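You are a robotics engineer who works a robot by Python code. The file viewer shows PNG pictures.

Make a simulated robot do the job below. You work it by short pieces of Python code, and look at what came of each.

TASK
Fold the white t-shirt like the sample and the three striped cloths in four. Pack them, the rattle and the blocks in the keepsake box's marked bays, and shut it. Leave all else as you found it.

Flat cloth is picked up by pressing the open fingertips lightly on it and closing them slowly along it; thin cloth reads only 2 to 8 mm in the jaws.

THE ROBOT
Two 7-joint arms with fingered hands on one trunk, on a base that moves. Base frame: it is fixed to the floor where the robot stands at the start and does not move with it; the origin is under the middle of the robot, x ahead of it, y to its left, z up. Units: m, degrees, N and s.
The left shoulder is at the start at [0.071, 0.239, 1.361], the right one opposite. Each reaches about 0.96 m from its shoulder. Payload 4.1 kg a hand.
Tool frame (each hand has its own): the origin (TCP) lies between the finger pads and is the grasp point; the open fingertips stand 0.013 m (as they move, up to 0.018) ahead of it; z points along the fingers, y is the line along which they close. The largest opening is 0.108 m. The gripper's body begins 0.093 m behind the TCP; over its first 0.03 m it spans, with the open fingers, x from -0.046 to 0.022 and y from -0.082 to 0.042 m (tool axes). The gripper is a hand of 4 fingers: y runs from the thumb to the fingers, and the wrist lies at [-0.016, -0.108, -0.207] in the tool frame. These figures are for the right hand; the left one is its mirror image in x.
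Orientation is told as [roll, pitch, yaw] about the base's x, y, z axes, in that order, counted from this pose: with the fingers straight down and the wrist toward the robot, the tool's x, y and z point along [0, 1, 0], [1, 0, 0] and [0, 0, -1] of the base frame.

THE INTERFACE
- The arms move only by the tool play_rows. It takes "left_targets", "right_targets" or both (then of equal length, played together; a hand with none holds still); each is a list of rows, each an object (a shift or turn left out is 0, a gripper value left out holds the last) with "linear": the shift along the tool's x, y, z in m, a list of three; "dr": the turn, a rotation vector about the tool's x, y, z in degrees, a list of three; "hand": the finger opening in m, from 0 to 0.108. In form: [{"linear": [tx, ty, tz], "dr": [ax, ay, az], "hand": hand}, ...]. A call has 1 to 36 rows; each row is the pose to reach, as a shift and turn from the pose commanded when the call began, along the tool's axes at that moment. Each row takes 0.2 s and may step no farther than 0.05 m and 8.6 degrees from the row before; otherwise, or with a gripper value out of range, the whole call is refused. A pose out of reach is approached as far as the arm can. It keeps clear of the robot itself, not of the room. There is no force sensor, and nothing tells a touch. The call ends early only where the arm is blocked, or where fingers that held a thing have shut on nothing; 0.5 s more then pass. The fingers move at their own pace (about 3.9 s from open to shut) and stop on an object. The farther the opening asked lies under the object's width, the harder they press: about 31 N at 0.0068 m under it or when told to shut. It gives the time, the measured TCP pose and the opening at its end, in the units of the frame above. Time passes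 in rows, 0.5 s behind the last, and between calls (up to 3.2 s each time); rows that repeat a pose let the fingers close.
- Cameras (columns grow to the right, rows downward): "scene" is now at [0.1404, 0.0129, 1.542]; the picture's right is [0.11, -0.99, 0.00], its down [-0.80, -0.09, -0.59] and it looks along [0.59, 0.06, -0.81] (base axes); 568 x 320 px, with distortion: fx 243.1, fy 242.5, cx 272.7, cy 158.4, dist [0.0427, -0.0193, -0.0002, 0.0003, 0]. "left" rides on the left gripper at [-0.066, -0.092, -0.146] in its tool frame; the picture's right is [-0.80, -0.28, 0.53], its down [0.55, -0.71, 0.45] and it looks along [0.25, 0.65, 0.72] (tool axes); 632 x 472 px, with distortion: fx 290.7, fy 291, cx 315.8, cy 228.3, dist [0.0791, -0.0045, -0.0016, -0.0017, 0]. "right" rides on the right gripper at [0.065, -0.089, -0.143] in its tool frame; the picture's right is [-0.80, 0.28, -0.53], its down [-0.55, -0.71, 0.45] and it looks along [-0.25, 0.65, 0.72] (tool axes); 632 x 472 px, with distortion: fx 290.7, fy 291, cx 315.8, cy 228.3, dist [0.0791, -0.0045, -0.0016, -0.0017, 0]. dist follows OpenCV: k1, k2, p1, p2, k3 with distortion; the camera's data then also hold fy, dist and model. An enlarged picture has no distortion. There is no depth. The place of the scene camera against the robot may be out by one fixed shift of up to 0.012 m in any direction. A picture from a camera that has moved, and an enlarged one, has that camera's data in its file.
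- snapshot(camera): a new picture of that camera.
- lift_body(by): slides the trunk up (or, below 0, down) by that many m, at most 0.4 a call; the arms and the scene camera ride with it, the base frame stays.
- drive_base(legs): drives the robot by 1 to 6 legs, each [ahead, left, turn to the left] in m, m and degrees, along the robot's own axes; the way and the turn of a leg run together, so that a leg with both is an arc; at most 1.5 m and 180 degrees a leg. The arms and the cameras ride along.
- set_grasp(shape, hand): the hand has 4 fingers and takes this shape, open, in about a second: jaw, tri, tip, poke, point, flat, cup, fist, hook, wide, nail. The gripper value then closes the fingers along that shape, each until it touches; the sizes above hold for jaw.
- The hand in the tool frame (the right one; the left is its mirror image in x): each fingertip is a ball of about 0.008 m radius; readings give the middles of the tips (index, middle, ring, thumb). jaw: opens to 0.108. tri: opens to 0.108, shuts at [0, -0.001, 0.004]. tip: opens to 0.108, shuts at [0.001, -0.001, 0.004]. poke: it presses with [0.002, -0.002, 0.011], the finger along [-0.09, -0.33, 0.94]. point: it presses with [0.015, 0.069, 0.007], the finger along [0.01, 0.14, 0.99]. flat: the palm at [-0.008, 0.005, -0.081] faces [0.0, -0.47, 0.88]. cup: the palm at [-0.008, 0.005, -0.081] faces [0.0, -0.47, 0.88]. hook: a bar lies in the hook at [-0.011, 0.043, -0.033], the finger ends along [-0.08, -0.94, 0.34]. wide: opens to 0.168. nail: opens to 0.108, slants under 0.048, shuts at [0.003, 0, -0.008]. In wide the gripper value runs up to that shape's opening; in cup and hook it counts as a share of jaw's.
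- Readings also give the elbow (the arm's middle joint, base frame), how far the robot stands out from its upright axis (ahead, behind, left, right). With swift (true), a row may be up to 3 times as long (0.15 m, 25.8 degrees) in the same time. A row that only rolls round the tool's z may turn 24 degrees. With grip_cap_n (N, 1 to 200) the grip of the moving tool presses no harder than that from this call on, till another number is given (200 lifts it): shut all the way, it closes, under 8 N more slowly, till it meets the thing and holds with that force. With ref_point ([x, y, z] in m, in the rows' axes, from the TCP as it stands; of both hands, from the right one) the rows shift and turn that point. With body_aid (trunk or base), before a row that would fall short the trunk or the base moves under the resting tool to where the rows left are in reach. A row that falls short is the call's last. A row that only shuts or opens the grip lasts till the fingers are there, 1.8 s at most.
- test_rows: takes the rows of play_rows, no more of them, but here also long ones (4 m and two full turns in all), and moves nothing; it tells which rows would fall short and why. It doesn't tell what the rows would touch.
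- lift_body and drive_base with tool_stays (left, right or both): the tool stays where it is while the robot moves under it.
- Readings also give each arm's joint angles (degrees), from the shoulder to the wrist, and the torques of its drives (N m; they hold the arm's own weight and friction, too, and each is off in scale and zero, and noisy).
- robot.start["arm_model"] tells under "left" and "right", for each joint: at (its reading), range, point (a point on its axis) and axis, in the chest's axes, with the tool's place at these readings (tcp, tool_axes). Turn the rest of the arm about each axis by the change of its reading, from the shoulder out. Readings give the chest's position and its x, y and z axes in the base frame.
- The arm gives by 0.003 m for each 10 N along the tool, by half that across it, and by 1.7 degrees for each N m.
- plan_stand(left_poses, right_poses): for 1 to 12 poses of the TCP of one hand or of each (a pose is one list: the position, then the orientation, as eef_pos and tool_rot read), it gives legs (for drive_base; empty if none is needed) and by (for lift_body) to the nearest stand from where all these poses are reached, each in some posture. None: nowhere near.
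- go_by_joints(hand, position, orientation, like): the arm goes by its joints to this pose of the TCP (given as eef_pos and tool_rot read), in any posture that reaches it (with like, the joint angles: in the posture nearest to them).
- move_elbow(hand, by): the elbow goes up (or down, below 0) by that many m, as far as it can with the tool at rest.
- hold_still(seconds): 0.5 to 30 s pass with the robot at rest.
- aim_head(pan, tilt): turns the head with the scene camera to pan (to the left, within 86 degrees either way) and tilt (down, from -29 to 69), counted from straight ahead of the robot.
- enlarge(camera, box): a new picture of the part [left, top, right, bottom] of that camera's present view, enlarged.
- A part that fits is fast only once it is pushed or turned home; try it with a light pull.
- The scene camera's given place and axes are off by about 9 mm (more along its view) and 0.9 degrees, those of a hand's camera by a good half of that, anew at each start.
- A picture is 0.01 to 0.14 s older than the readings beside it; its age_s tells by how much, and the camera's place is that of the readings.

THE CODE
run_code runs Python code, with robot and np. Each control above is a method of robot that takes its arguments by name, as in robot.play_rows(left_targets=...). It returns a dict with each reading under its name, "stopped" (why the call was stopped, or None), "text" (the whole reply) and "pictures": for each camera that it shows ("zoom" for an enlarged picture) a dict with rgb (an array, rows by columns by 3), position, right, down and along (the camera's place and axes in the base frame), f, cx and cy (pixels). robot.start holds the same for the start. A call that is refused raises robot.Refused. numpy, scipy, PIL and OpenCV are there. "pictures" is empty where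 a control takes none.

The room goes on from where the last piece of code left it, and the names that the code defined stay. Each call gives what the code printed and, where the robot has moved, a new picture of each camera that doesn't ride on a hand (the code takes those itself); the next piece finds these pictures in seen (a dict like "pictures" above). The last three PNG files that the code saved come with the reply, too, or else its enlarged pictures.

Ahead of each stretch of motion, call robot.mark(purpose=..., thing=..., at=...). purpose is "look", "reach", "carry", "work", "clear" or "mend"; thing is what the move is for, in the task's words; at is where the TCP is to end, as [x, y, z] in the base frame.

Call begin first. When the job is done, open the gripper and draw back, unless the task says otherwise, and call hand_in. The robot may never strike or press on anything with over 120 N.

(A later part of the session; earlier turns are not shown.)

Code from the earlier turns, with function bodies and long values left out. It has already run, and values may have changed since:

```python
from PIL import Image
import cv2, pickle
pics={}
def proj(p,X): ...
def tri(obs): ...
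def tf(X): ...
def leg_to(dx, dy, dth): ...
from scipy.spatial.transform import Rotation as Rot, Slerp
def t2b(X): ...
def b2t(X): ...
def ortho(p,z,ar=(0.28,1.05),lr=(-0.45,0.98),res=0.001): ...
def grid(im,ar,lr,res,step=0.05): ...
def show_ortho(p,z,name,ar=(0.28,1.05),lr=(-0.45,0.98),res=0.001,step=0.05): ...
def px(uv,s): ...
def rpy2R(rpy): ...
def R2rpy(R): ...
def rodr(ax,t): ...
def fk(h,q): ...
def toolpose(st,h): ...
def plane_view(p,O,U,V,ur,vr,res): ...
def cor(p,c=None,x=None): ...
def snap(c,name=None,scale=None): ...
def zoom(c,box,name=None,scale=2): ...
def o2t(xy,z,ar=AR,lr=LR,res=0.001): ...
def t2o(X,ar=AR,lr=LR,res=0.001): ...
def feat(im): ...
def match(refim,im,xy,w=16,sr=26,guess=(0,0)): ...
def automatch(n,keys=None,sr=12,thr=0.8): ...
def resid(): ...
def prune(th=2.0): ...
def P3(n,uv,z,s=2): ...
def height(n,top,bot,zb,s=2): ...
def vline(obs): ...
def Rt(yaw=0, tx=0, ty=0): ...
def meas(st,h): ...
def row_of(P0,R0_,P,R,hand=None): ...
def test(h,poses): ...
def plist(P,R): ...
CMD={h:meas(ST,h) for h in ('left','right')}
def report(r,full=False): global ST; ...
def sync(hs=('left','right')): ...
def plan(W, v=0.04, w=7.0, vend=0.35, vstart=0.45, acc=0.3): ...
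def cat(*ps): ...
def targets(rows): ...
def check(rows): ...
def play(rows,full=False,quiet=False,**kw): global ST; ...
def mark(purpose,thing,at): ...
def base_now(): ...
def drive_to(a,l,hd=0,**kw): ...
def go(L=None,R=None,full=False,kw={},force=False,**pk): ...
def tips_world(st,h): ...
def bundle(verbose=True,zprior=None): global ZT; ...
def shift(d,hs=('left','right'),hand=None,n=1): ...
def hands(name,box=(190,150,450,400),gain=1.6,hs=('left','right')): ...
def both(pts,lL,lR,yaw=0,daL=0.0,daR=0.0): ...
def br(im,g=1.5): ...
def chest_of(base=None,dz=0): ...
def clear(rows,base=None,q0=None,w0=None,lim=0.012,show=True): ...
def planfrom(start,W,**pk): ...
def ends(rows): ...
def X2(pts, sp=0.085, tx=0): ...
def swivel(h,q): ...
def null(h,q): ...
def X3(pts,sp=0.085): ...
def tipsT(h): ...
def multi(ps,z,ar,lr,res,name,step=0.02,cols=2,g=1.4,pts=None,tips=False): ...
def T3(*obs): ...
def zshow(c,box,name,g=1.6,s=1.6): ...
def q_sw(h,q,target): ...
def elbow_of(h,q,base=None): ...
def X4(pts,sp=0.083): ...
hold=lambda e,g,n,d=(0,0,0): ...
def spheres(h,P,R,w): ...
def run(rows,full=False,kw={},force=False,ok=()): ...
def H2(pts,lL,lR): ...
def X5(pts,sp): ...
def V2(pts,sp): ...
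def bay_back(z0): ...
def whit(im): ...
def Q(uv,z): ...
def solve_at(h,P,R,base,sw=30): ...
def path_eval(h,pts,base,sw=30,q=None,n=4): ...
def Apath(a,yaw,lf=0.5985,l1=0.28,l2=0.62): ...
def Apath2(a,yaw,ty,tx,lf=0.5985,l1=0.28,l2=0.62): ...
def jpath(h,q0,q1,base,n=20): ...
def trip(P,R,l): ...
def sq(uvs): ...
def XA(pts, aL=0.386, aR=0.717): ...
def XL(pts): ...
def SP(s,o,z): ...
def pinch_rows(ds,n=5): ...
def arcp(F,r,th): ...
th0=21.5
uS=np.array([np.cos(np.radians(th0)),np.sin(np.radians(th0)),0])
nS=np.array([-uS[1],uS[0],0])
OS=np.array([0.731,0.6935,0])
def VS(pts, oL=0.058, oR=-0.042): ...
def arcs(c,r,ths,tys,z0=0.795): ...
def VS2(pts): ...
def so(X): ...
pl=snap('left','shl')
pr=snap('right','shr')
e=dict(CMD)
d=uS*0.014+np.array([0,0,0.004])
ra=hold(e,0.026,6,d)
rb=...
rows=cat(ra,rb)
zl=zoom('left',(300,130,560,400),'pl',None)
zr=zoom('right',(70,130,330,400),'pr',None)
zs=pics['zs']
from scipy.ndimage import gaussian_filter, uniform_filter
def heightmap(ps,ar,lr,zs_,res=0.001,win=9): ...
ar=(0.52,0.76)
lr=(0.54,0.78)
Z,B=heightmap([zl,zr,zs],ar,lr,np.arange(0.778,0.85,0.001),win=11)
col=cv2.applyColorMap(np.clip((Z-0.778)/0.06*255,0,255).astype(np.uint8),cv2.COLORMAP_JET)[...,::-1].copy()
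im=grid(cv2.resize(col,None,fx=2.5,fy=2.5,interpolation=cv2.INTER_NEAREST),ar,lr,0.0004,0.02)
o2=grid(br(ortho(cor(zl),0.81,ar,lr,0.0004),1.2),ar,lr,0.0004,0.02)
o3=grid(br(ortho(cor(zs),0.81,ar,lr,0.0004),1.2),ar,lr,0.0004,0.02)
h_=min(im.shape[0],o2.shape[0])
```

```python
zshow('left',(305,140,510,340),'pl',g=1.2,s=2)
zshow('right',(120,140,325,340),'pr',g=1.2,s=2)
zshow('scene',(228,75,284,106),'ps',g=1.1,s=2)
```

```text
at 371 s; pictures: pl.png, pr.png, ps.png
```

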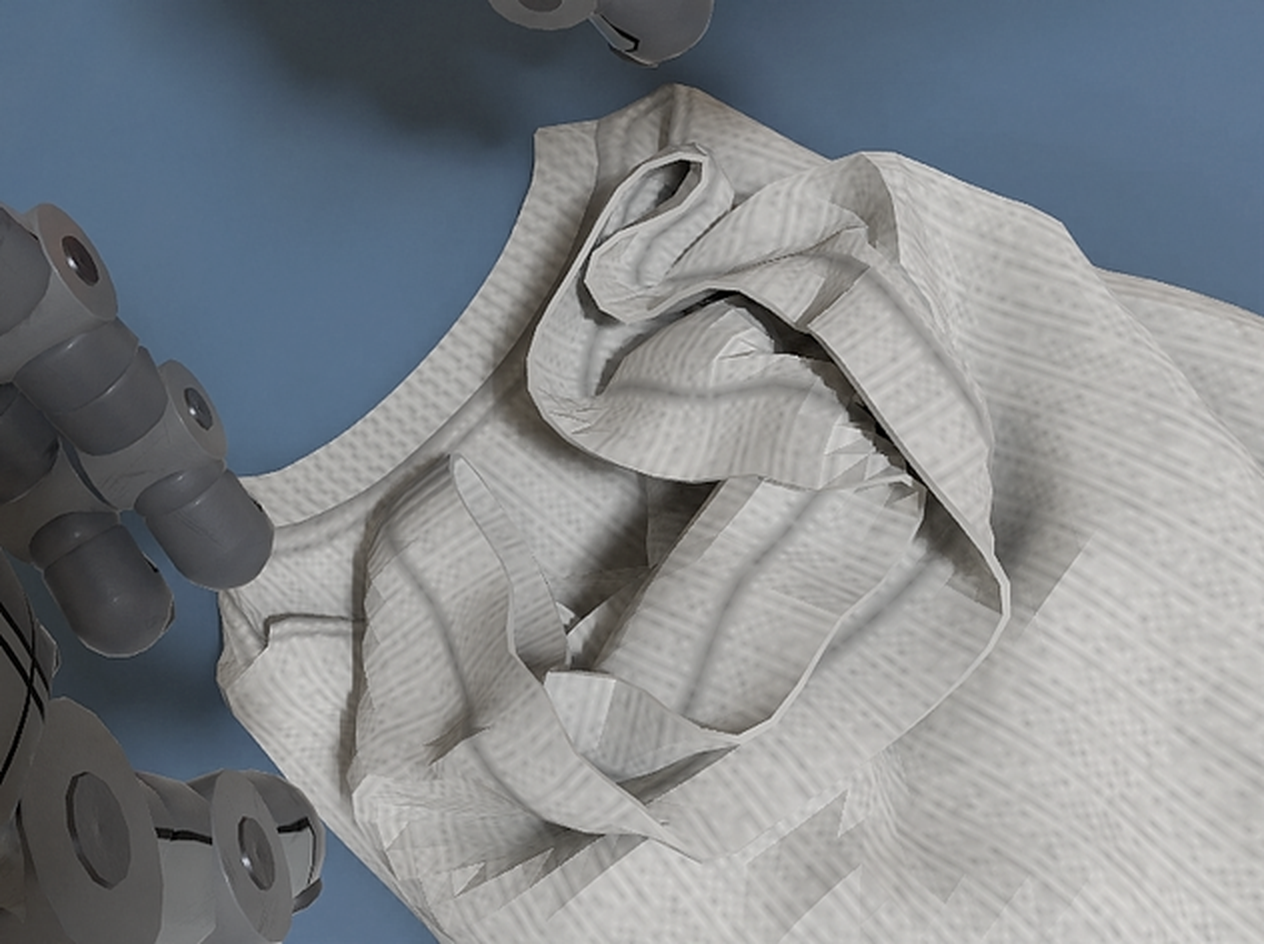

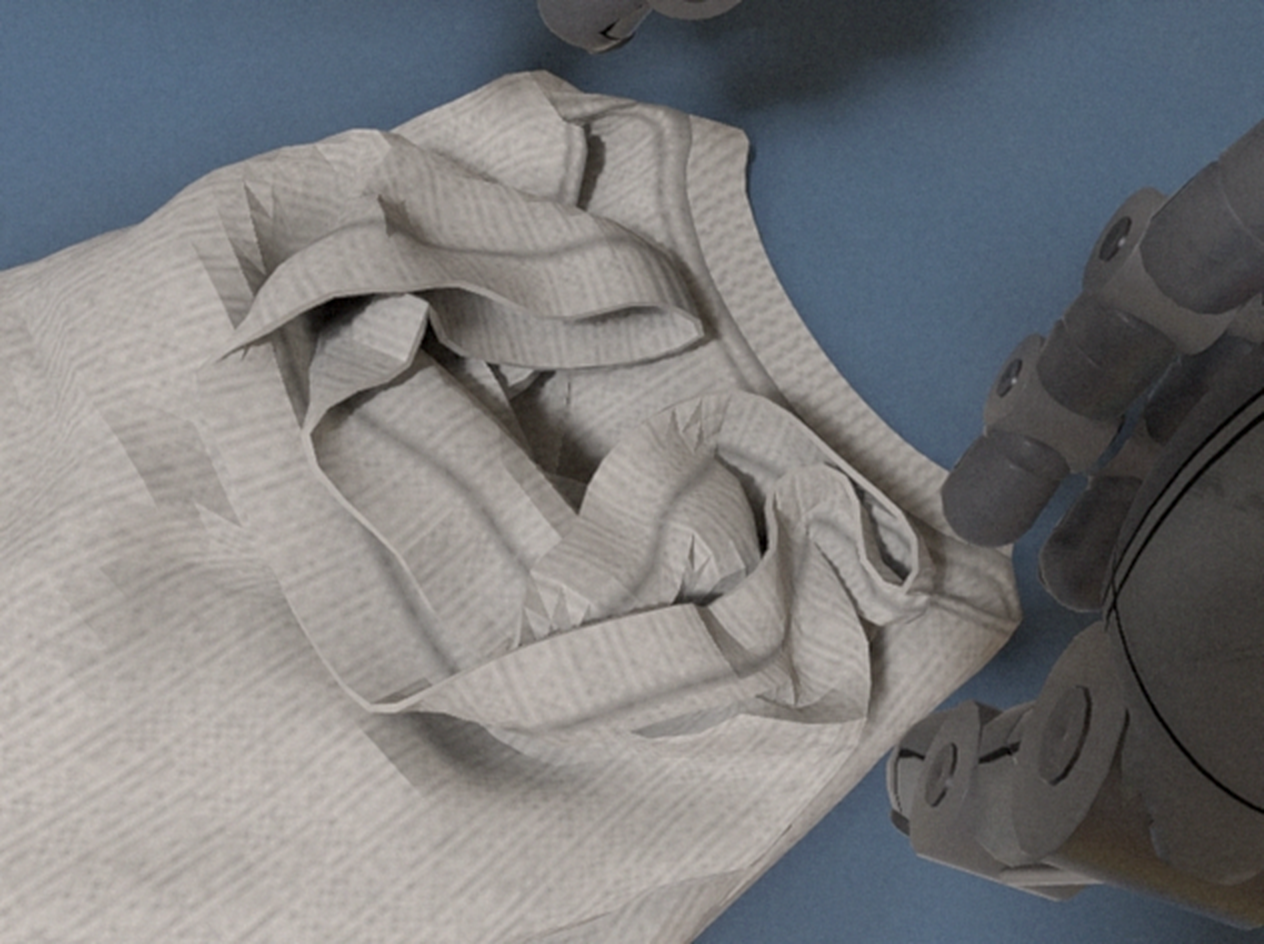

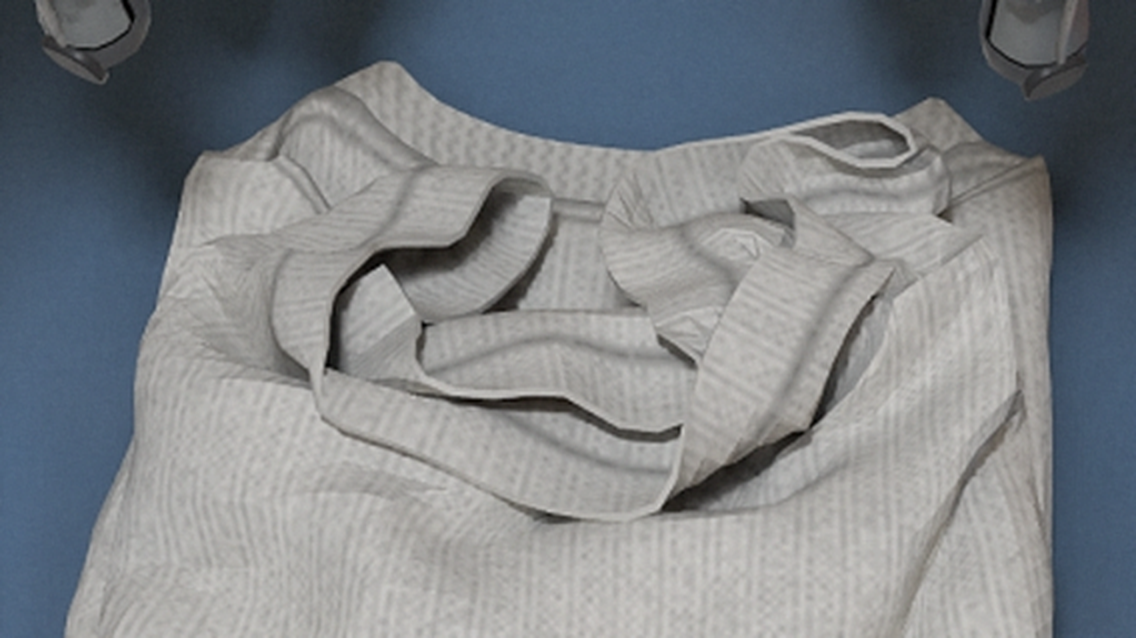

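```python
Ra=Rt(th0+70,0,35); PA_=SP(-0.176,-0.058,0.806)
Rk=Rot.from_rotvec(nS*np.radians(-8)).as_matrix()@Rt(th0-10)
r1=plan({'right':[(SP(-0.12,-0.10,0.875),Rt(th0+45,0,15),0.008),(SP(-0.176,-0.075,0.845),Ra,None),(PA_,Ra,None)],
         'left':[(SP(-0.11,0.045,0.88),Rt(th0-18),0.012),(SP(-0.15,0.012,0.865),Rk,None),(SP(-0.152,0.004,0.835),Rk,None)]},v=0.025,w=7,vend=0.3)
eR=ends(r1)['right']
r2=planfrom(ends(r1),{'left':[(SP(-0.135,0.002,0.82),Rk,None),(SP(-0.08,0.0,0.816),Rk,None),(SP(-0.03,0.0,0.809),Rk,None),(SP(-0.012,0.003,0.812),Rk,None)],'right':[(eR[0],eR[1],None)]*4},v=0.014,vend=0.5)
rows=cat(r1,r2); print(check(rows)); clear(rows,lim=0.04)
```

```text
(28, ['every row is in reach'])
right ik worst [0.    0.014 9.   ] q end [ 38.  39. -78.  93.  51.   4.  -3.] elbow end [0.53 0.07 1.06] l range [0.04 0.24]
left ik worst [ 0.     0.021 13.   ] q end [ 39.  17. -51.  72.   7. -51.  49.] elbow end [0.25 0.74 1.02] l range [0.74 0.82]
close: {('right', 'table'): (0.015, 27, 13), ('left', 'table'): (0.03, 25, 13), ('L', 'R'): (0.026, 22, (20, 6))}
at 371 s; pictures: scene
```

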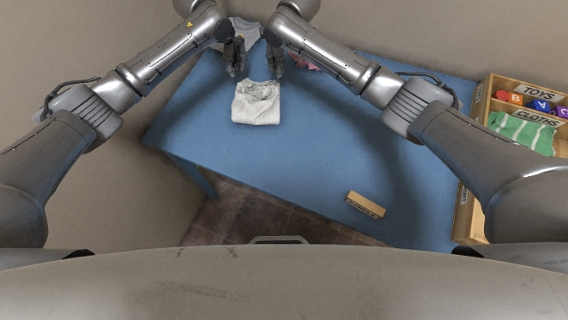

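```python
Ra=Rt(th0+52,0,20); PA_=SP(-0.178,-0.06,0.804)
r1=plan({'right':[(SP(-0.12,-0.10,0.875),Rt(th0+38,0,8),0.013),(SP(-0.178,-0.072,0.845),Ra,None),(PA_,Ra,None)],
         'left':[(SP(-0.11,0.045,0.88),Rt(th0-18),0.013),(SP(-0.148,0.014,0.865),Rk,None),(SP(-0.15,0.008,0.835),Rk,None)]},v=0.025,w=7,vend=0.3)
eR=ends(r1)['right']
r2=planfrom(ends(r1),{'left':[(SP(-0.135,0.005,0.82),Rk,None),(SP(-0.08,0.001,0.816),Rk,None),(SP(-0.03,0.0,0.809),Rk,None),(SP(-0.012,0.003,0.812),Rk,None)],'right':[(eR[0],eR[1],None)]*4},v=0.014,vend=0.5)
rows=cat(r1,r2); clear(rows,lim=0.04)
mark('work','white t-shirt',SP(-0.012,0.003,0.812))
r=run(rows,True)
hands('h0',(20,20,620,470),gain=1.3)
zs=zshow('scene',(205,55,320,160),'zs',g=1.1)
```

```text
right ik worst [ 0.     0.005 12.   ] q end [ 22.  27. -56.  99.  16. -33.  20.] elbow end [0.44 0.08 0.98] l range [0.07 0.23]
left ik worst [ 0.     0.019 10.   ] q end [ 39.  17. -51.  72.   7. -51.  49.] elbow end [0.25 0.74 1.02] l range [0.74 0.82]
close: {('right', 'table'): (0.019, 11, 13), ('left', 'table'): (0.03, 21, 13), ('L', 'R'): (0.011, 18, (20, 16))}
close {('L', 'R'): (0.011, 18, (20, 16))}
L [0.7186 0.6911 0.8128] err mm [-0.1 -0.8  0.8] deg [-0.1  0.1  0. ] w 0.0122 elbow [0.25 0.74 1.02]
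   q [38.4, 16.7, -50.7, 72.2, 6.8, -51.6, 48.4] tau [20.61, 1.94, 5.05, 6.49, -1.33, 0.52, 0.06] 
   tips [[-0.01, 0.014, 0.0042], [0.01, 0.0137, 0.0043], [0.0284, 0.0148, 0.0003], [-0.0003, -0.0144, 0.0027]]
R [0.5885 0.5714 0.8042] err mm [ 1.1 -1.   0.2] deg [0.1 0.2 0.1] w 0.0067 elbow [0.43 0.08 0.98]
   q [21.5, 27.0, -55.0, 99.7, 17.6, -33.0, 18.1] tau [14.7, 2.69, 5.75, 7.45, -1.14, 0.92, 0.02] 
   tips [[0.0081, 0.0104, 0.0042], [-0.0096, 0.01, 0.0036], [-0.0281, 0.0051, 0.001], [0.0004, -0.0117, 0.0031]]
base [0.065 0.333] 24.3 chest z 1.2997 out [0.8, 0.29, 0.38, 0.46] t 377.4
at 377 s; pictures: scene, h0.png, zs.png
```

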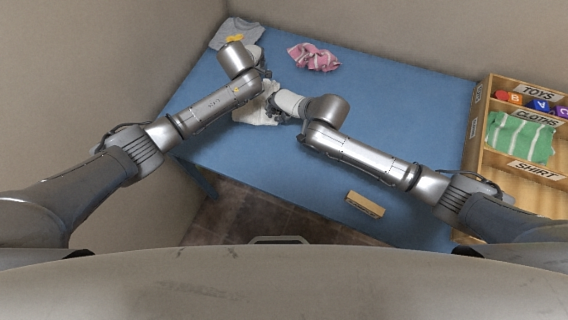

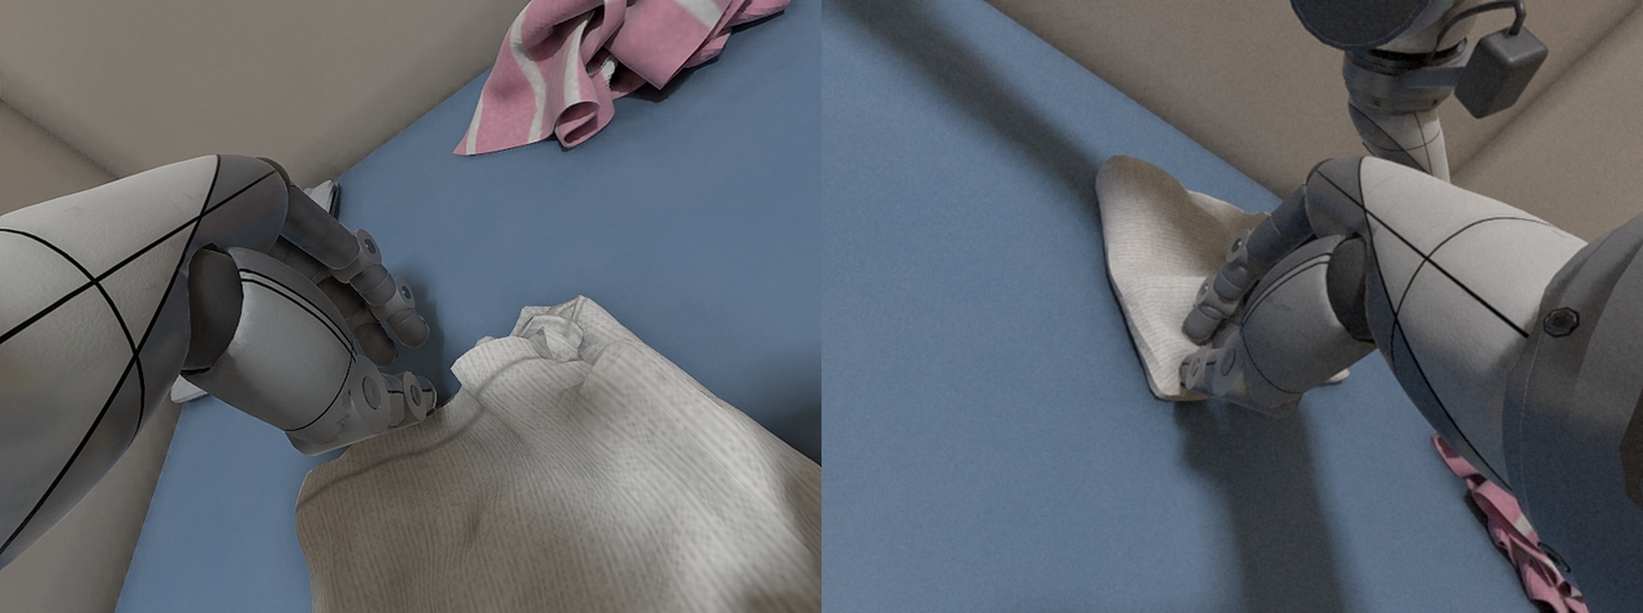

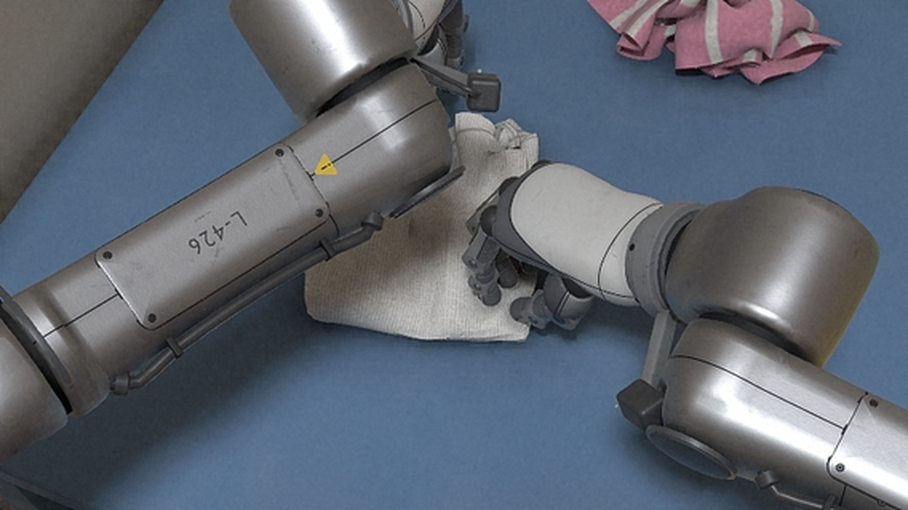

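```python
mark('reach','white t-shirt',SP(-0.05,-0.05,0.80))
W=VS2([(-0.055,0.87,25,0,0.06,0.056,-0.056)])
rows=plan({'left':[(SP(-0.005,0.01,0.845),Rk,0.06),(SP(-0.025,0.04,0.868),Rt(th0-18),None),W['left'][0]],'right':[(SP(-0.178,-0.066,0.835),Ra,0.06),(SP(-0.13,-0.068,0.866),Rt(th0+38,0,9),None),W['right'][0]]},v=0.025,w=6)
r=run(rows)
hands('h0',(60,100,560,470),gain=1.4)
zs=zshow('scene',(205,55,320,160),'zs',g=1.1)
```

```text
close {}
L [0.6596 0.7253 0.8704] err mm [ 0.3 -0.1  0.4] deg [-0.3  0.  -0.2] w 0.0596 elbow [0.22 0.83 1.06]
R [0.7006 0.6206 0.8701] err mm [ 0.3 -0.6  0.1] deg [-0.  -0.1 -0.3] w 0.0596 elbow [0.5  0.22 1.03]
base [0.065 0.333] 24.3 chest z 1.2997 out [0.78, 0.29, 0.47, 0.36] t 380.4
at 380 s; pictures: scene, h0.png, zs.png
```

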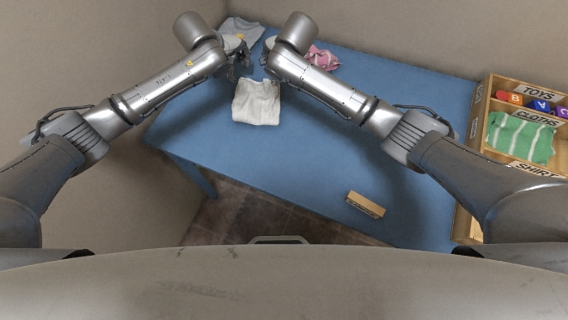

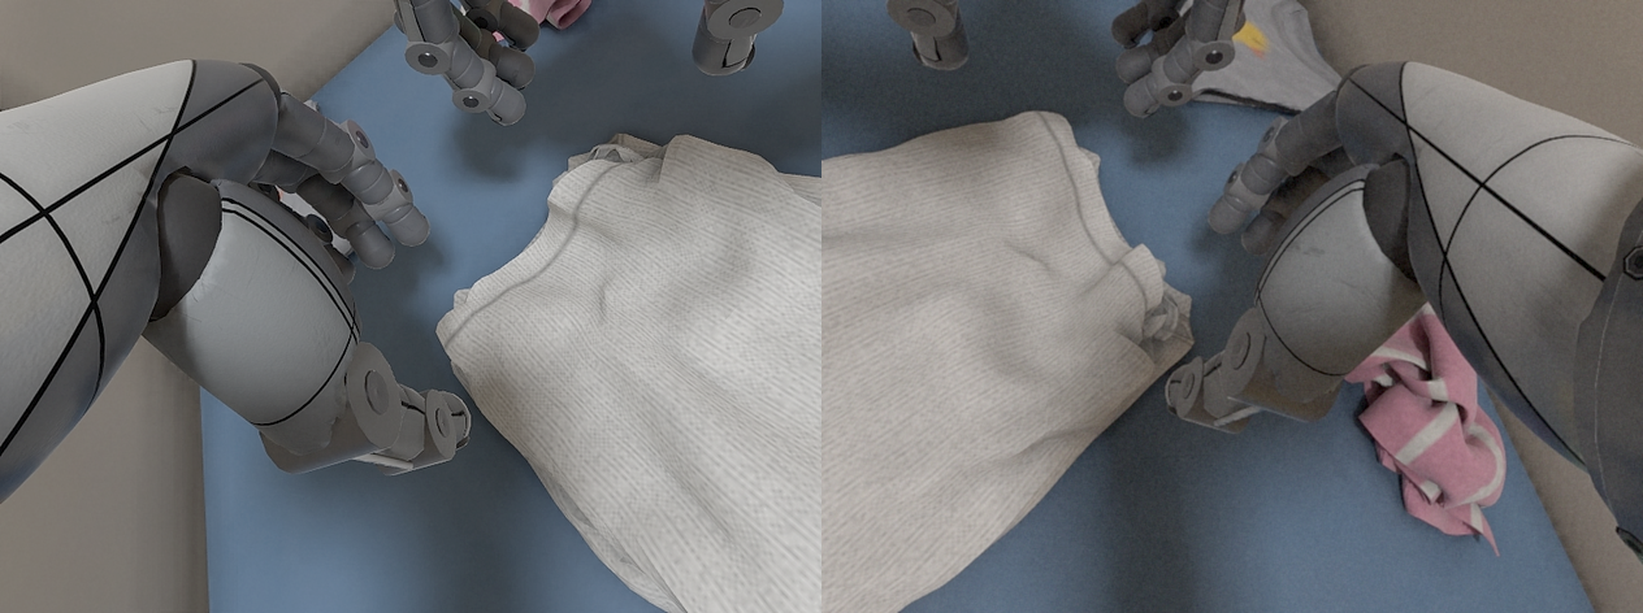

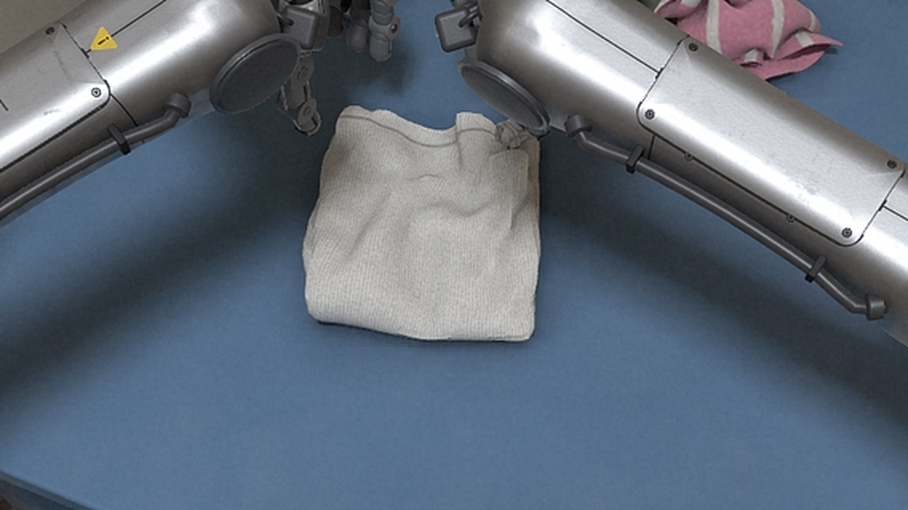

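```python
zl=zoom('left',(300,150,620,470),'pl',None); zr=zoom('right',(10,150,330,470),'pr',None); zs=zoom('scene',(222,70,290,130),'ps',None)
ar=(0.50,0.76); lr=(0.53,0.79)
Z,B=heightmap([zl,zr,zs],ar,lr,np.arange(0.778,0.85,0.001),win=15)
col=cv2.applyColorMap(np.clip((Z-0.778)/0.06*255,0,255).astype(np.uint8),cv2.COLORMAP_JET)[...,::-1].copy(); col[B<0.7]=0
im=grid(cv2.resize(col,None,fx=2,fy=2,interpolation=cv2.INTER_NEAREST),ar,lr,0.0005,0.02)
o2=grid(br(ortho(cor(zl),0.795,ar,lr,0.0005),1.2),ar,lr,0.0005,0.02); o3=grid(br(ortho(cor(zr),0.795,ar,lr,0.0005),1.2),ar,lr,0.0005,0.02)
h_=min(im.shape[0],o2.shape[0]); Image.fromarray(np.hstack([im[:h_],o2[:h_],o3[:h_]])).save('m0.png')
for s_ in np.arange(-0.19,0,0.02):
    print(round(s_,2),[ (round(float(Z[int((ar[1]-X[0])/0.001),int((lr[1]-X[1])/0.001)]),3) if B[int((ar[1]-X[0])/0.001),int((lr[1]-X[1])/0.001)]>0.7 else None) for X in [SP(s_,o,0) for o in (0.06,0.03,0,-0.03,-0.06)]])
print('hem L',so(T3(('h0l',(438,325),1.3),('h0r',(1050-821,112),1.3),('zs',(345,108),1.6))[0]),'hem mid',so(T3(('h0l',(548,222),1.3),('h0r',(1133-821,252),1.3),('zs',(455,126),1.6))[0]))
print('shoulder R',so(P3('h0r',(1194-821,343),0.785,1.3)),so(P3('h0l',(622,133),0.785,1.3)))
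```

```text
-0.19 [None, None, None, None, None]
-0.17 [0.782, None, None, None, None]
-0.15 [None, 0.823, 0.796, 0.807, 0.805]
-0.13 [0.814, 0.818, 0.808, 0.81, 0.812]
-0.11 [0.816, 0.814, 0.809, 0.81, 0.816]
-0.09 [None, 0.808, 0.808, 0.805, 0.817]
-0.07 [0.813, 0.815, 0.8, 0.811, 0.825]
-0.05 [0.821, 0.814, 0.799, 0.826, None]
-0.03 [0.817, 0.809, 0.796, 0.812, 0.778]
-0.01 [None, 0.801, 0.826, None, 0.778]
hem L [-0.038  0.06   0.828] hem mid [-0.026 -0.014  0.794]
shoulder R [-0.024 -0.074  0.785] [-0.026 -0.076  0.785]
at 380 s; pictures: m0.png
```

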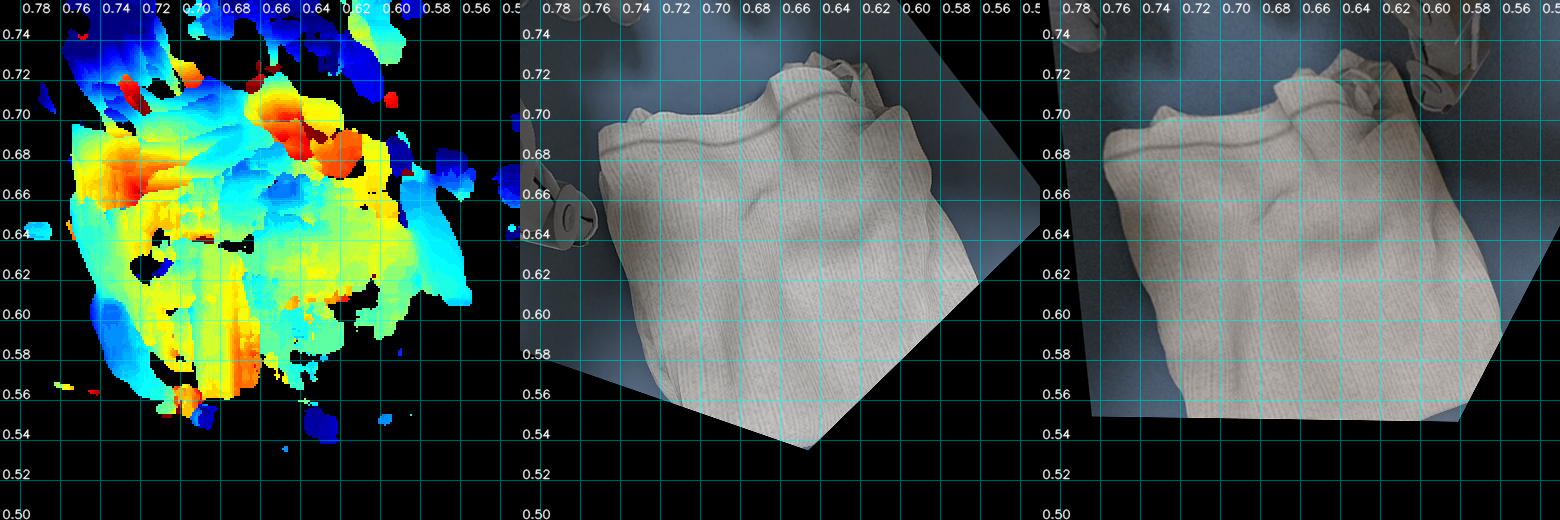

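```python
rows=plan(VS2([(-0.052,0.835,25,4,0.054,0.05,-0.052),(-0.052,0.802,25,6,None,0.05,-0.052)]),v=0.02,vend=0.2)
r=run(rows,True)
print([so(x) for x in tipsT('left')],[so(x) for x in tipsT('right')])
hands('h0',(130,150,470,450),gain=1.4)
```

```text
close {('L', 'R'): (0.011, 2, (20, 20))}
L [0.6647 0.7205 0.803 ] err mm [ 0.5 -0.5  1. ] deg [-0.2 -0.1 -0. ] w 0.0537 elbow [0.24 0.8  1.06]
   q [41.4, 26.6, -52.2, 78.0, 38.3, -55.1, 24.6] tau [21.06, 5.41, 7.04, 6.03, -1.15, 0.55, 0.13] 
   tips [[-0.0095, 0.0334, 0.004], [0.01, 0.0344, 0.004], [0.0281, 0.0362, 0.0014], [0.0023, -0.0348, 0.0033]]
R [0.7025 0.6247 0.8026] err mm [ 0.9 -1.4  0.6] deg [-0.1 -0.2  0. ] w 0.0538 elbow [0.49 0.24 1.03]
   q [41.9, 11.2, -48.9, 70.5, 23.9, -61.0, 33.2] tau [22.7, 0.29, 5.18, 6.21, -1.35, 0.75, 0.08] 
   tips [[0.0094, 0.034, 0.0058], [-0.0106, 0.0343, 0.0037], [-0.0282, 0.0354, 0.0015], [-0.0031, -0.0353, 0.0033]]
base [0.065 0.333] 24.3 chest z 1.2997 out [0.79, 0.29, 0.44, 0.34] t 382.1
[array([-0.026,  0.027,  0.796]), array([-0.017,  0.044,  0.795]), array([-0.007,  0.06 ,  0.797]), array([-0.083,  0.066,  0.803])] [array([-0.026, -0.031,  0.794]), array([-0.017, -0.049,  0.795]), array([-0.008, -0.064,  0.797]), array([-0.083, -0.071,  0.802])]
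at 382 s; pictures: scene, h0.png
```

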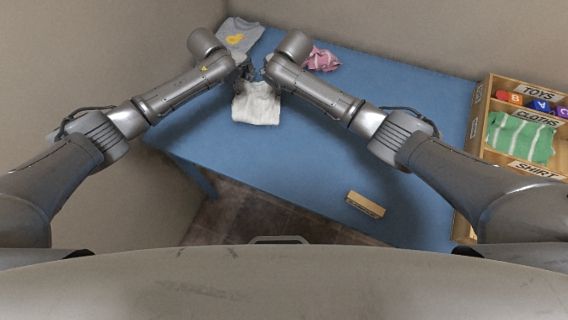

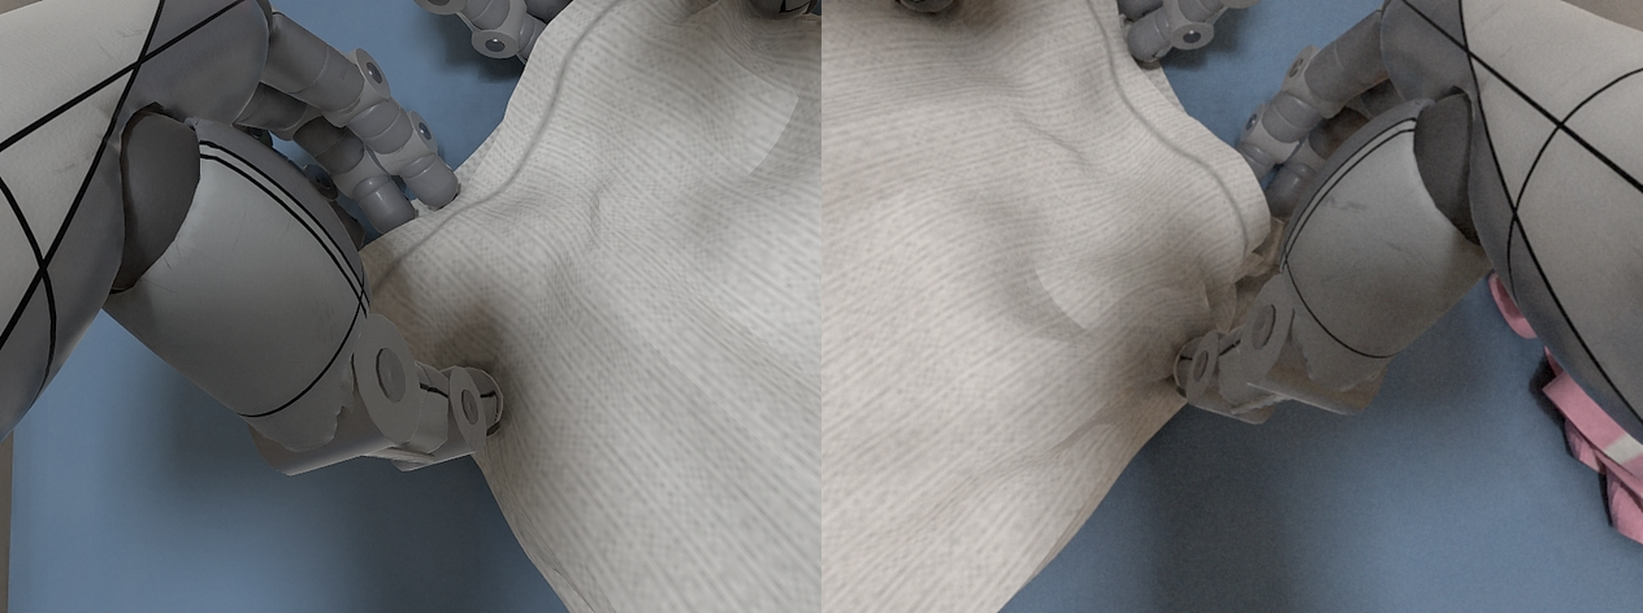

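```python
f=lambda yaw,p:Rot.from_rotvec(nS*np.radians(p)).as_matrix()@Rt(th0+yaw)
rows=plan({'left':[(SP(-0.054,0.052,0.7955),f(-28,5),None)],'right':[(SP(-0.053,-0.049,0.7955),f(20,5),None)]},v=0.005,w=2.5)
r=run(rows,True)
print([so(x) for x in tipsT('left')],[so(x) for x in tipsT('right')])
```

```text
close {('L', 'R'): (0.007, 3, (20, 20))}
L [0.6614 0.7219 0.7971] err mm [-0.3 -0.2  1.6] deg [-0.2  0.2 -0.2] w 0.0538 elbow [0.23 0.8  1.05]
   q [40.9, 27.3, -52.8, 78.0, 39.3, -52.9, 21.4] tau [19.94, 5.11, 6.07, 4.87, -0.98, 0.37, 0.06] 
   tips [[-0.0095, 0.0334, 0.004], [0.01, 0.0344, 0.004], [0.0281, 0.0362, 0.0014], [0.0023, -0.0348, 0.0033]]
R [0.7009 0.6278 0.7972] err mm [ 1.3 -0.6  1.7] deg [ 0.  -0.2 -0.1] w 0.054 elbow [0.48 0.25 1.02]
   q [41.1, 9.4, -48.8, 69.2, 18.5, -61.6, 38.7] tau [19.94, 0.24, 4.29, 5.61, -1.07, 0.4, 0.0] 
   tips [[0.0091, 0.0358, 0.0055], [-0.01, 0.0335, 0.0043], [-0.0282, 0.0354, 0.0015], [-0.0031, -0.0353, 0.0033]]
base [0.065 0.333] 24.3 chest z 1.2996 out [0.78, 0.29, 0.44, 0.33] t 386.2
[array([-0.03 ,  0.028,  0.791]), array([-0.02 ,  0.045,  0.79 ]), array([-0.01 ,  0.06 ,  0.792]), array([-0.084,  0.07 ,  0.796])] [array([-0.022, -0.029,  0.789]), array([-0.018, -0.048,  0.79 ]), array([-0.009, -0.064,  0.792]), array([-0.084, -0.065,  0.797])]
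at 386 s; pictures: scene
```

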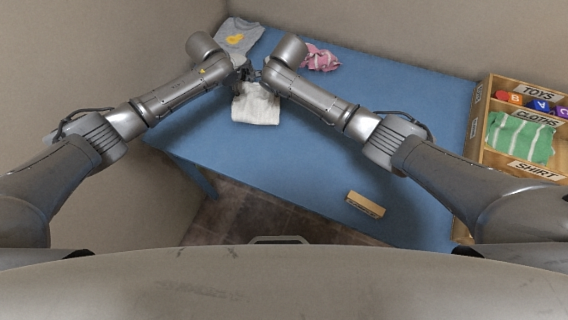

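```python
mark('carry','white t-shirt',(0.52,-0.17,0.83))
rows={'left':[(SP(-0.054,0.052,0.7943),f(-28,3.5),None),(SP(-0.054,0.052,0.7943),f(-28,3.5),0)],'right':[(SP(-0.053,-0.049,0.7943),f(20,3.5),None),(SP(-0.053,-0.049,0.7943),f(20,3.5),0)]}
r=play(rows,quiet=True); r=play(shift((0,0,0),hand=0,n=1),True)
if max(r['left_grip_width'],r['right_grip_width'])>0.012: r=play(shift((0,0,0),hand=0,n=1),True)
rows=plan({'left':[(SP(-0.058,0.052,0.83),f(-28,2),None),(SP(-0.075,0.052,0.87),f(-28,0),None)],'right':[(SP(-0.057,-0.049,0.83),f(20,2),None),(SP(-0.074,-0.049,0.87),f(20,0),None)]},v=0.018)
r=run(rows,True)
hands('h0',(60,100,560,470),gain=1.4)
zs=zshow('scene',(205,55,320,160),'zs',g=1.1)
```

```text
L [0.6619 0.7214 0.7972] err mm [ 0.2 -0.7  2.9] deg [0.  0.1 0.1] w 0.0 elbow [0.23 0.8  1.05]
   q [40.3, 27.3, -52.8, 78.4, 37.9, -51.9, 21.5] tau [19.04, 5.52, 5.35, 4.11, -0.88, 0.2, -0.08] 
   tips [[-0.0106, 0.0036, 0.0052], [0.0092, 0.0054, 0.0045], [0.0277, 0.0, -0.0005], [-0.0002, -0.0166, 0.0037]]
R [0.7001 0.6283 0.7967] err mm [ 0.4 -0.2  2.4] deg [ 0.  -0.1 -0.1] w 0.0 elbow [0.48 0.25 1.02]
   q [40.3, 9.5, -49.0, 69.8, 16.6, -60.7, 39.6] tau [19.56, 0.95, 4.22, 5.18, -1.06, 0.32, -0.09] 
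   tips [[0.0088, 0.0032, 0.0034], [-0.0088, 0.0032, 0.0049], [-0.0281, 0.0004, 0.0008], [0.0007, -0.0168, 0.0029]]
base [0.065 0.333] 24.3 chest z 1.2997 out [0.77, 0.29, 0.44, 0.33] t 390.2
close {('L', 'R'): (0.007, 6, (20, 20))}
L [0.642  0.7137 0.8711] err mm [-0.1 -0.7  1.1] deg [-0.1 -0.1  0. ] w 0.0 elbow [0.2  0.83 1.06]
   q [38.5, 32.7, -49.8, 94.8, 33.9, -60.1, 27.5] tau [20.08, 5.88, 7.77, 5.45, -1.29, 0.33, -0.03] 
   tips [[-0.0102, 0.0045, 0.0053], [0.0094, 0.0048, 0.0061], [0.0277, 0.0, -0.0005], [-0.0002, -0.0166, 0.0037]]
R [0.6808 0.6198 0.8702] err mm [ 0.7 -1.   0.2] deg [0.2 0.2 0.2] w 0.0 elbow [0.49 0.22 1.02]
   q [39.0, 13.2, -48.1, 86.5, 13.9, -71.9, 42.7] tau [21.65, 1.51, 5.99, 6.23, -1.56, 0.38, -0.08] 
   tips [[0.0086, 0.0031, 0.0045], [-0.0104, 0.0034, 0.005], [-0.0281, 0.0004, 0.0008], [-0.001, -0.0158, 0.0034]]
base [0.065 0.333] 24.3 chest z 1.3003 out [0.74, 0.29, 0.48, 0.35] t 392.1
at 392 s; pictures: scene, h0.png, zs.png
```

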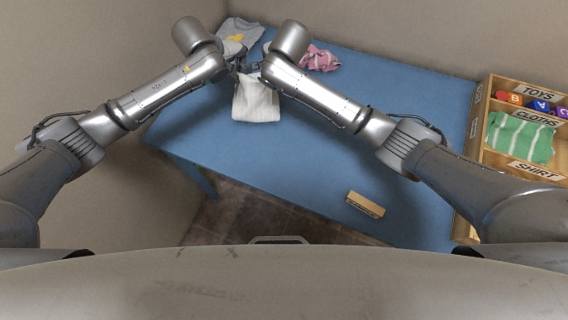

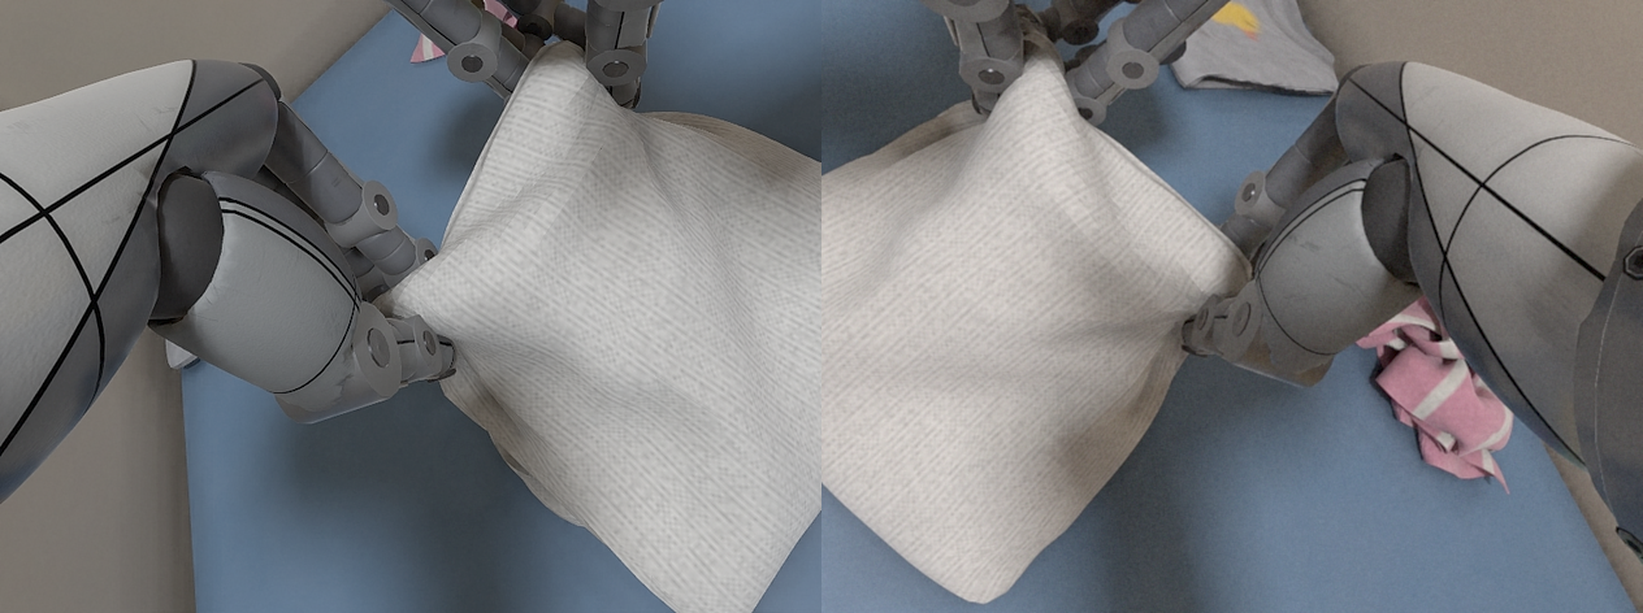

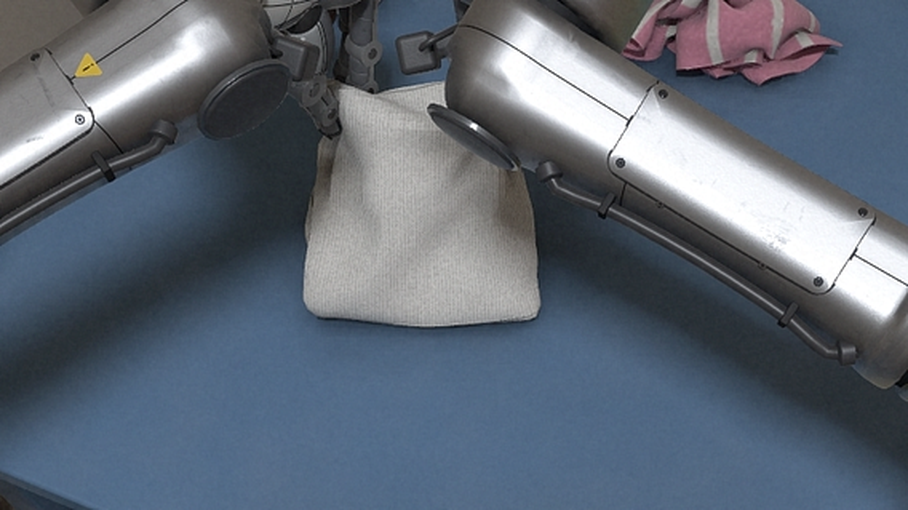

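```python
rows=plan({'left':[(SP(-0.11,0.045,0.935),f(-28,0),None),(SP(-0.13,0.02,0.985),f(-28,0),None)],'right':[(SP(-0.109,-0.056,0.935),f(20,0),None),(SP(-0.129,-0.081,0.985),f(20,0),None)]},v=0.022,vend=0.25)
clear(rows,lim=0.05)
r=run(rows,True)
hands('h0',(60,100,560,470),gain=1.4)
zs=zshow('scene',(205,40,320,160),'zs',g=1.1)
```

```text
left ik worst [0.    0.012 7.   ] q end [ 42.  36. -47. 115.  36. -78.  37.] elbow end [0.21 0.85 1.09] l range [0.83 0.85]
right ik worst [0.   0.02 7.  ] q end [ 39.  18. -43. 110.  18. -93.  44.] elbow end [0.51 0.2  1.03] l range [0.2  0.22]
close: {('left', 'leftwall'): (0.026, 5, 25), ('L', 'R'): (0.007, 8, (20, 20))}
close {('L', 'R'): (0.007, 8, (20, 20))}
L [0.6029 0.6639 0.9856] err mm [ 0.1 -0.5  0.6] deg [-0.  -0.1 -0. ] w 0.0 elbow [0.21 0.85 1.09]
   q [42.4, 36.4, -47.4, 115.1, 36.2, -77.7, 38.0] tau [19.6, 6.28, 7.77, 4.31, -1.38, 0.39, -0.06] 
   tips [[-0.0102, 0.0045, 0.0053], [0.0094, 0.0048, 0.0061], [0.0277, 0.0, -0.0005], [-0.0002, -0.0166, 0.0037]]
R [0.6416 0.5703 0.985 ] err mm [ 1.  -0.5  0. ] deg [-0.2  0.1  0.2] w 0.0 elbow [0.5  0.19 1.03]
   q [39.2, 18.3, -43.1, 110.6, 17.8, -92.6, 44.1] tau [20.39, 1.72, 6.39, 5.44, -1.48, 0.34, -0.09] 
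   tips [[0.0086, 0.0031, 0.0045], [-0.0104, 0.0034, 0.005], [-0.0281, 0.0004, 0.0008], [-0.001, -0.0158, 0.0034]]
base [0.065 0.333] 24.3 chest z 1.2989 out [0.68, 0.29, 0.49, 0.38] t 394.4
at 395 s; pictures: scene, h0.png, zs.png
```

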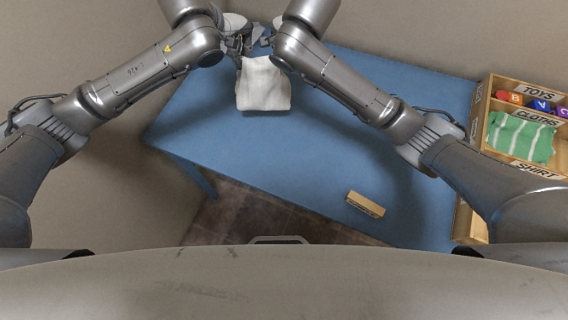

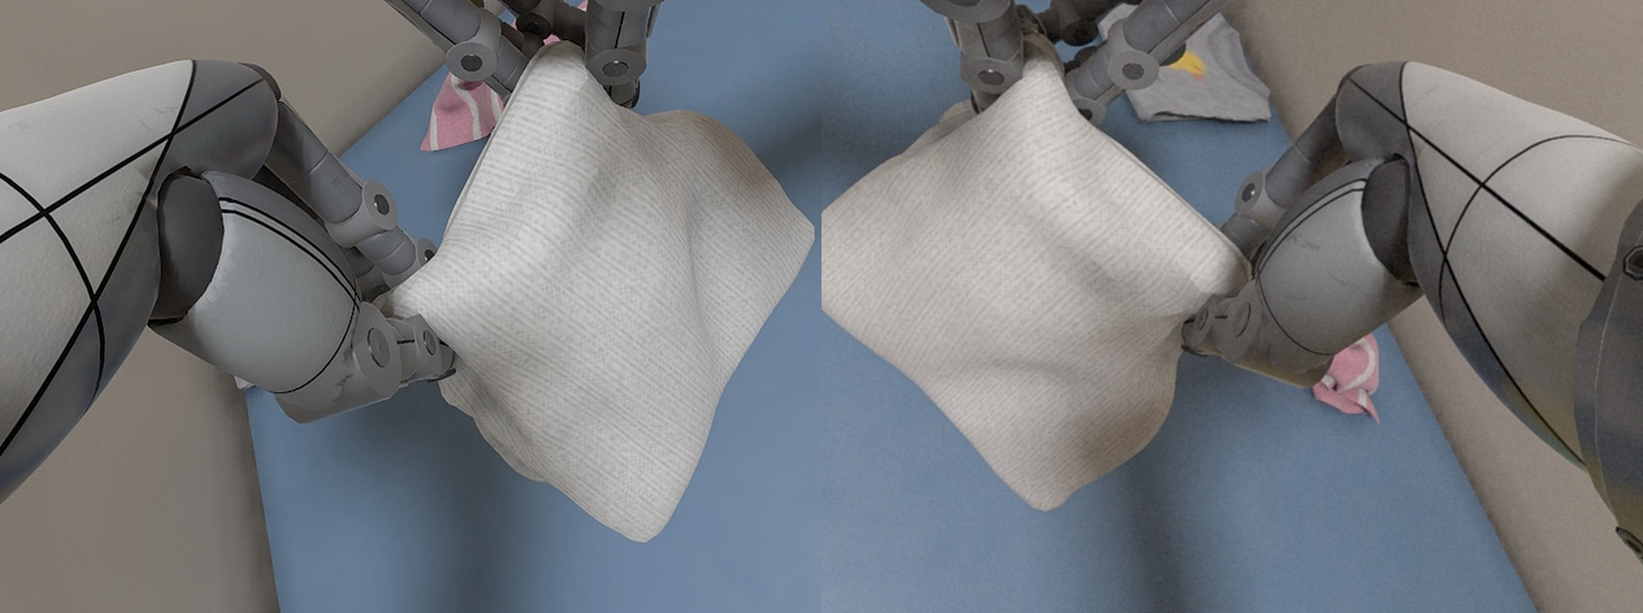

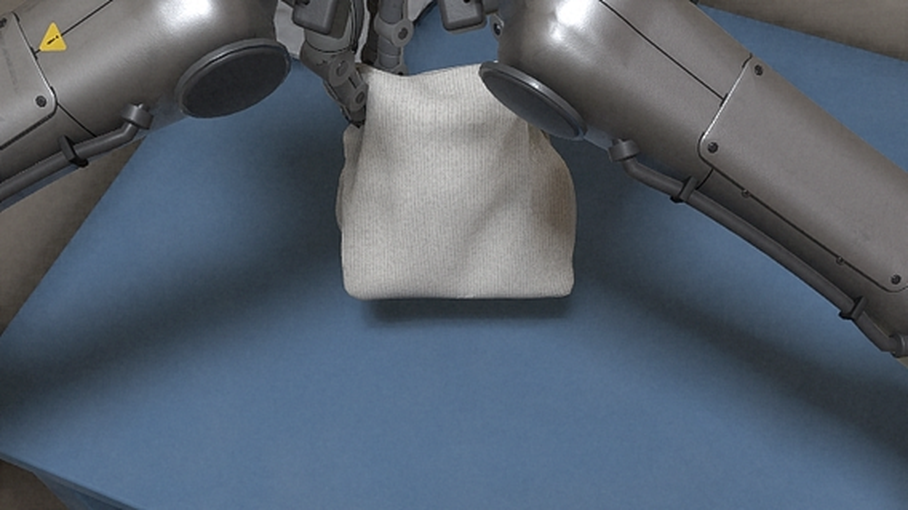

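```python
print(so(T3(('h0l',(645,541),1.3),('zs',(352,298),1.6))[0]),so(T3(('h0l',(815,232),1.3),('h0r',(1045-821,511),1.3),('zs',(572,294),1.6))[0]))
BB=(0.085,0.16,0)
def ride(P,R,b0,b1):
    Rz=Rot.from_euler('z',b1[2]-b0[2],degrees=True).as_matrix()
    return np.array([b1[0],b1[1],0])+Rz@(P-np.array([b0[0],b0[1],0])),Rz@R
st={h:ride(*CMD[h],(0.065,0.333,24.3),BB) for h in CMD}; print({h:np.round(st[h][0],3) for h in st})
def VB(pts,sp=0.101):
    # (a,l,z,yL,yR,pitch(+ fingers toward robot),g)
    g=lambda yaw,p:Rot.from_rotvec([0,np.radians(p),0]).as_matrix()@Rt(yaw)
    return {'left':[((a,l+sp/2,z),g(yL,p),o) for a,l,z,yL,yR,p,o in pts],'right':[((a,l-sp/2,z),g(yR,p),o) for a,l,z,yL,yR,p,o in pts]}
lc=-0.12
r1=planfrom(st,VB([(0.66,0.08,1.02,-31,17,0,None),(0.635,lc+0.02,1.025,-33,15,-8,None),(0.63,lc,0.99,-34,14,-14,None),(0.625,lc,0.945,-34,14,-18,None)]),v=0.028)
r2=planfrom(ends(r1),VB([(0.59,lc,0.915,-34,14,-24,None),(0.54,lc,0.875,-34,14,-32,None),(0.51,lc,0.832,-34,14,-38,None)]),v=0.02)
info=clear(r1,base=BB+(1.30,),lim=0.04); clear(r2,base=BB+(1.30,),q0=info,lim=0.04)
```

```text
[-0.206  0.043  0.876] [-0.198 -0.109  0.871]
{'left': array([0.711, 0.241, 0.985]), 'right': array([0.708, 0.14 , 0.985])}
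left ik worst [0.    0.009 0.   ] q end [ 52.   2. -78.  94.  -1. -79.  63.] elbow end [0.46 0.34 1.06] l range [0.33 0.57]
right ik worst [0.    0.013 0.   ] q end [ -4.  39. -12. 130.  18. -60.  20.] elbow end [ 0.16 -0.31  1.  ] l range [-0.35 -0.15]
close: {('right', 'rightwall'): (-0.071, 12, 25), ('right', 'lid1'): (0.021, 6, 25), ('right', 'lid2'): (-0.014, 6, 25), ('right', 'lid3'): (-0.007, 6, 25), ('L', 'R'): (0.007, 0, (20, 20))}
left ik worst [0.    0.025 9.   ] q end [  39.   -3. -102.   83.  -36.  -82.   82.] elbow end [0.38 0.33 0.99] l range [0.33 0.34]
right ik worst [0.    0.012 9.   ] q end [-32.  22. -11. 119.   1.  -9.   5.] elbow end [-0.03 -0.2   0.98] l range [-0.31 -0.2 ]
close: {('left', 'boxL'): (0.022, 9, 15), ('left', 'boxN'): (0.006, 9, 15), ('right', 'rightwall'): (-0.033, 0, 25), ('right', 'boxN'): (0.001, 9, 15), ('right', 'lid2'): (0.028, 2, 19), ('right', 'lid3'): (0.031, 0, 21), ('L', 'R'): (0.008, 9, (20, 20))}
at 395 s; pictures: none, as the robot has not moved
```

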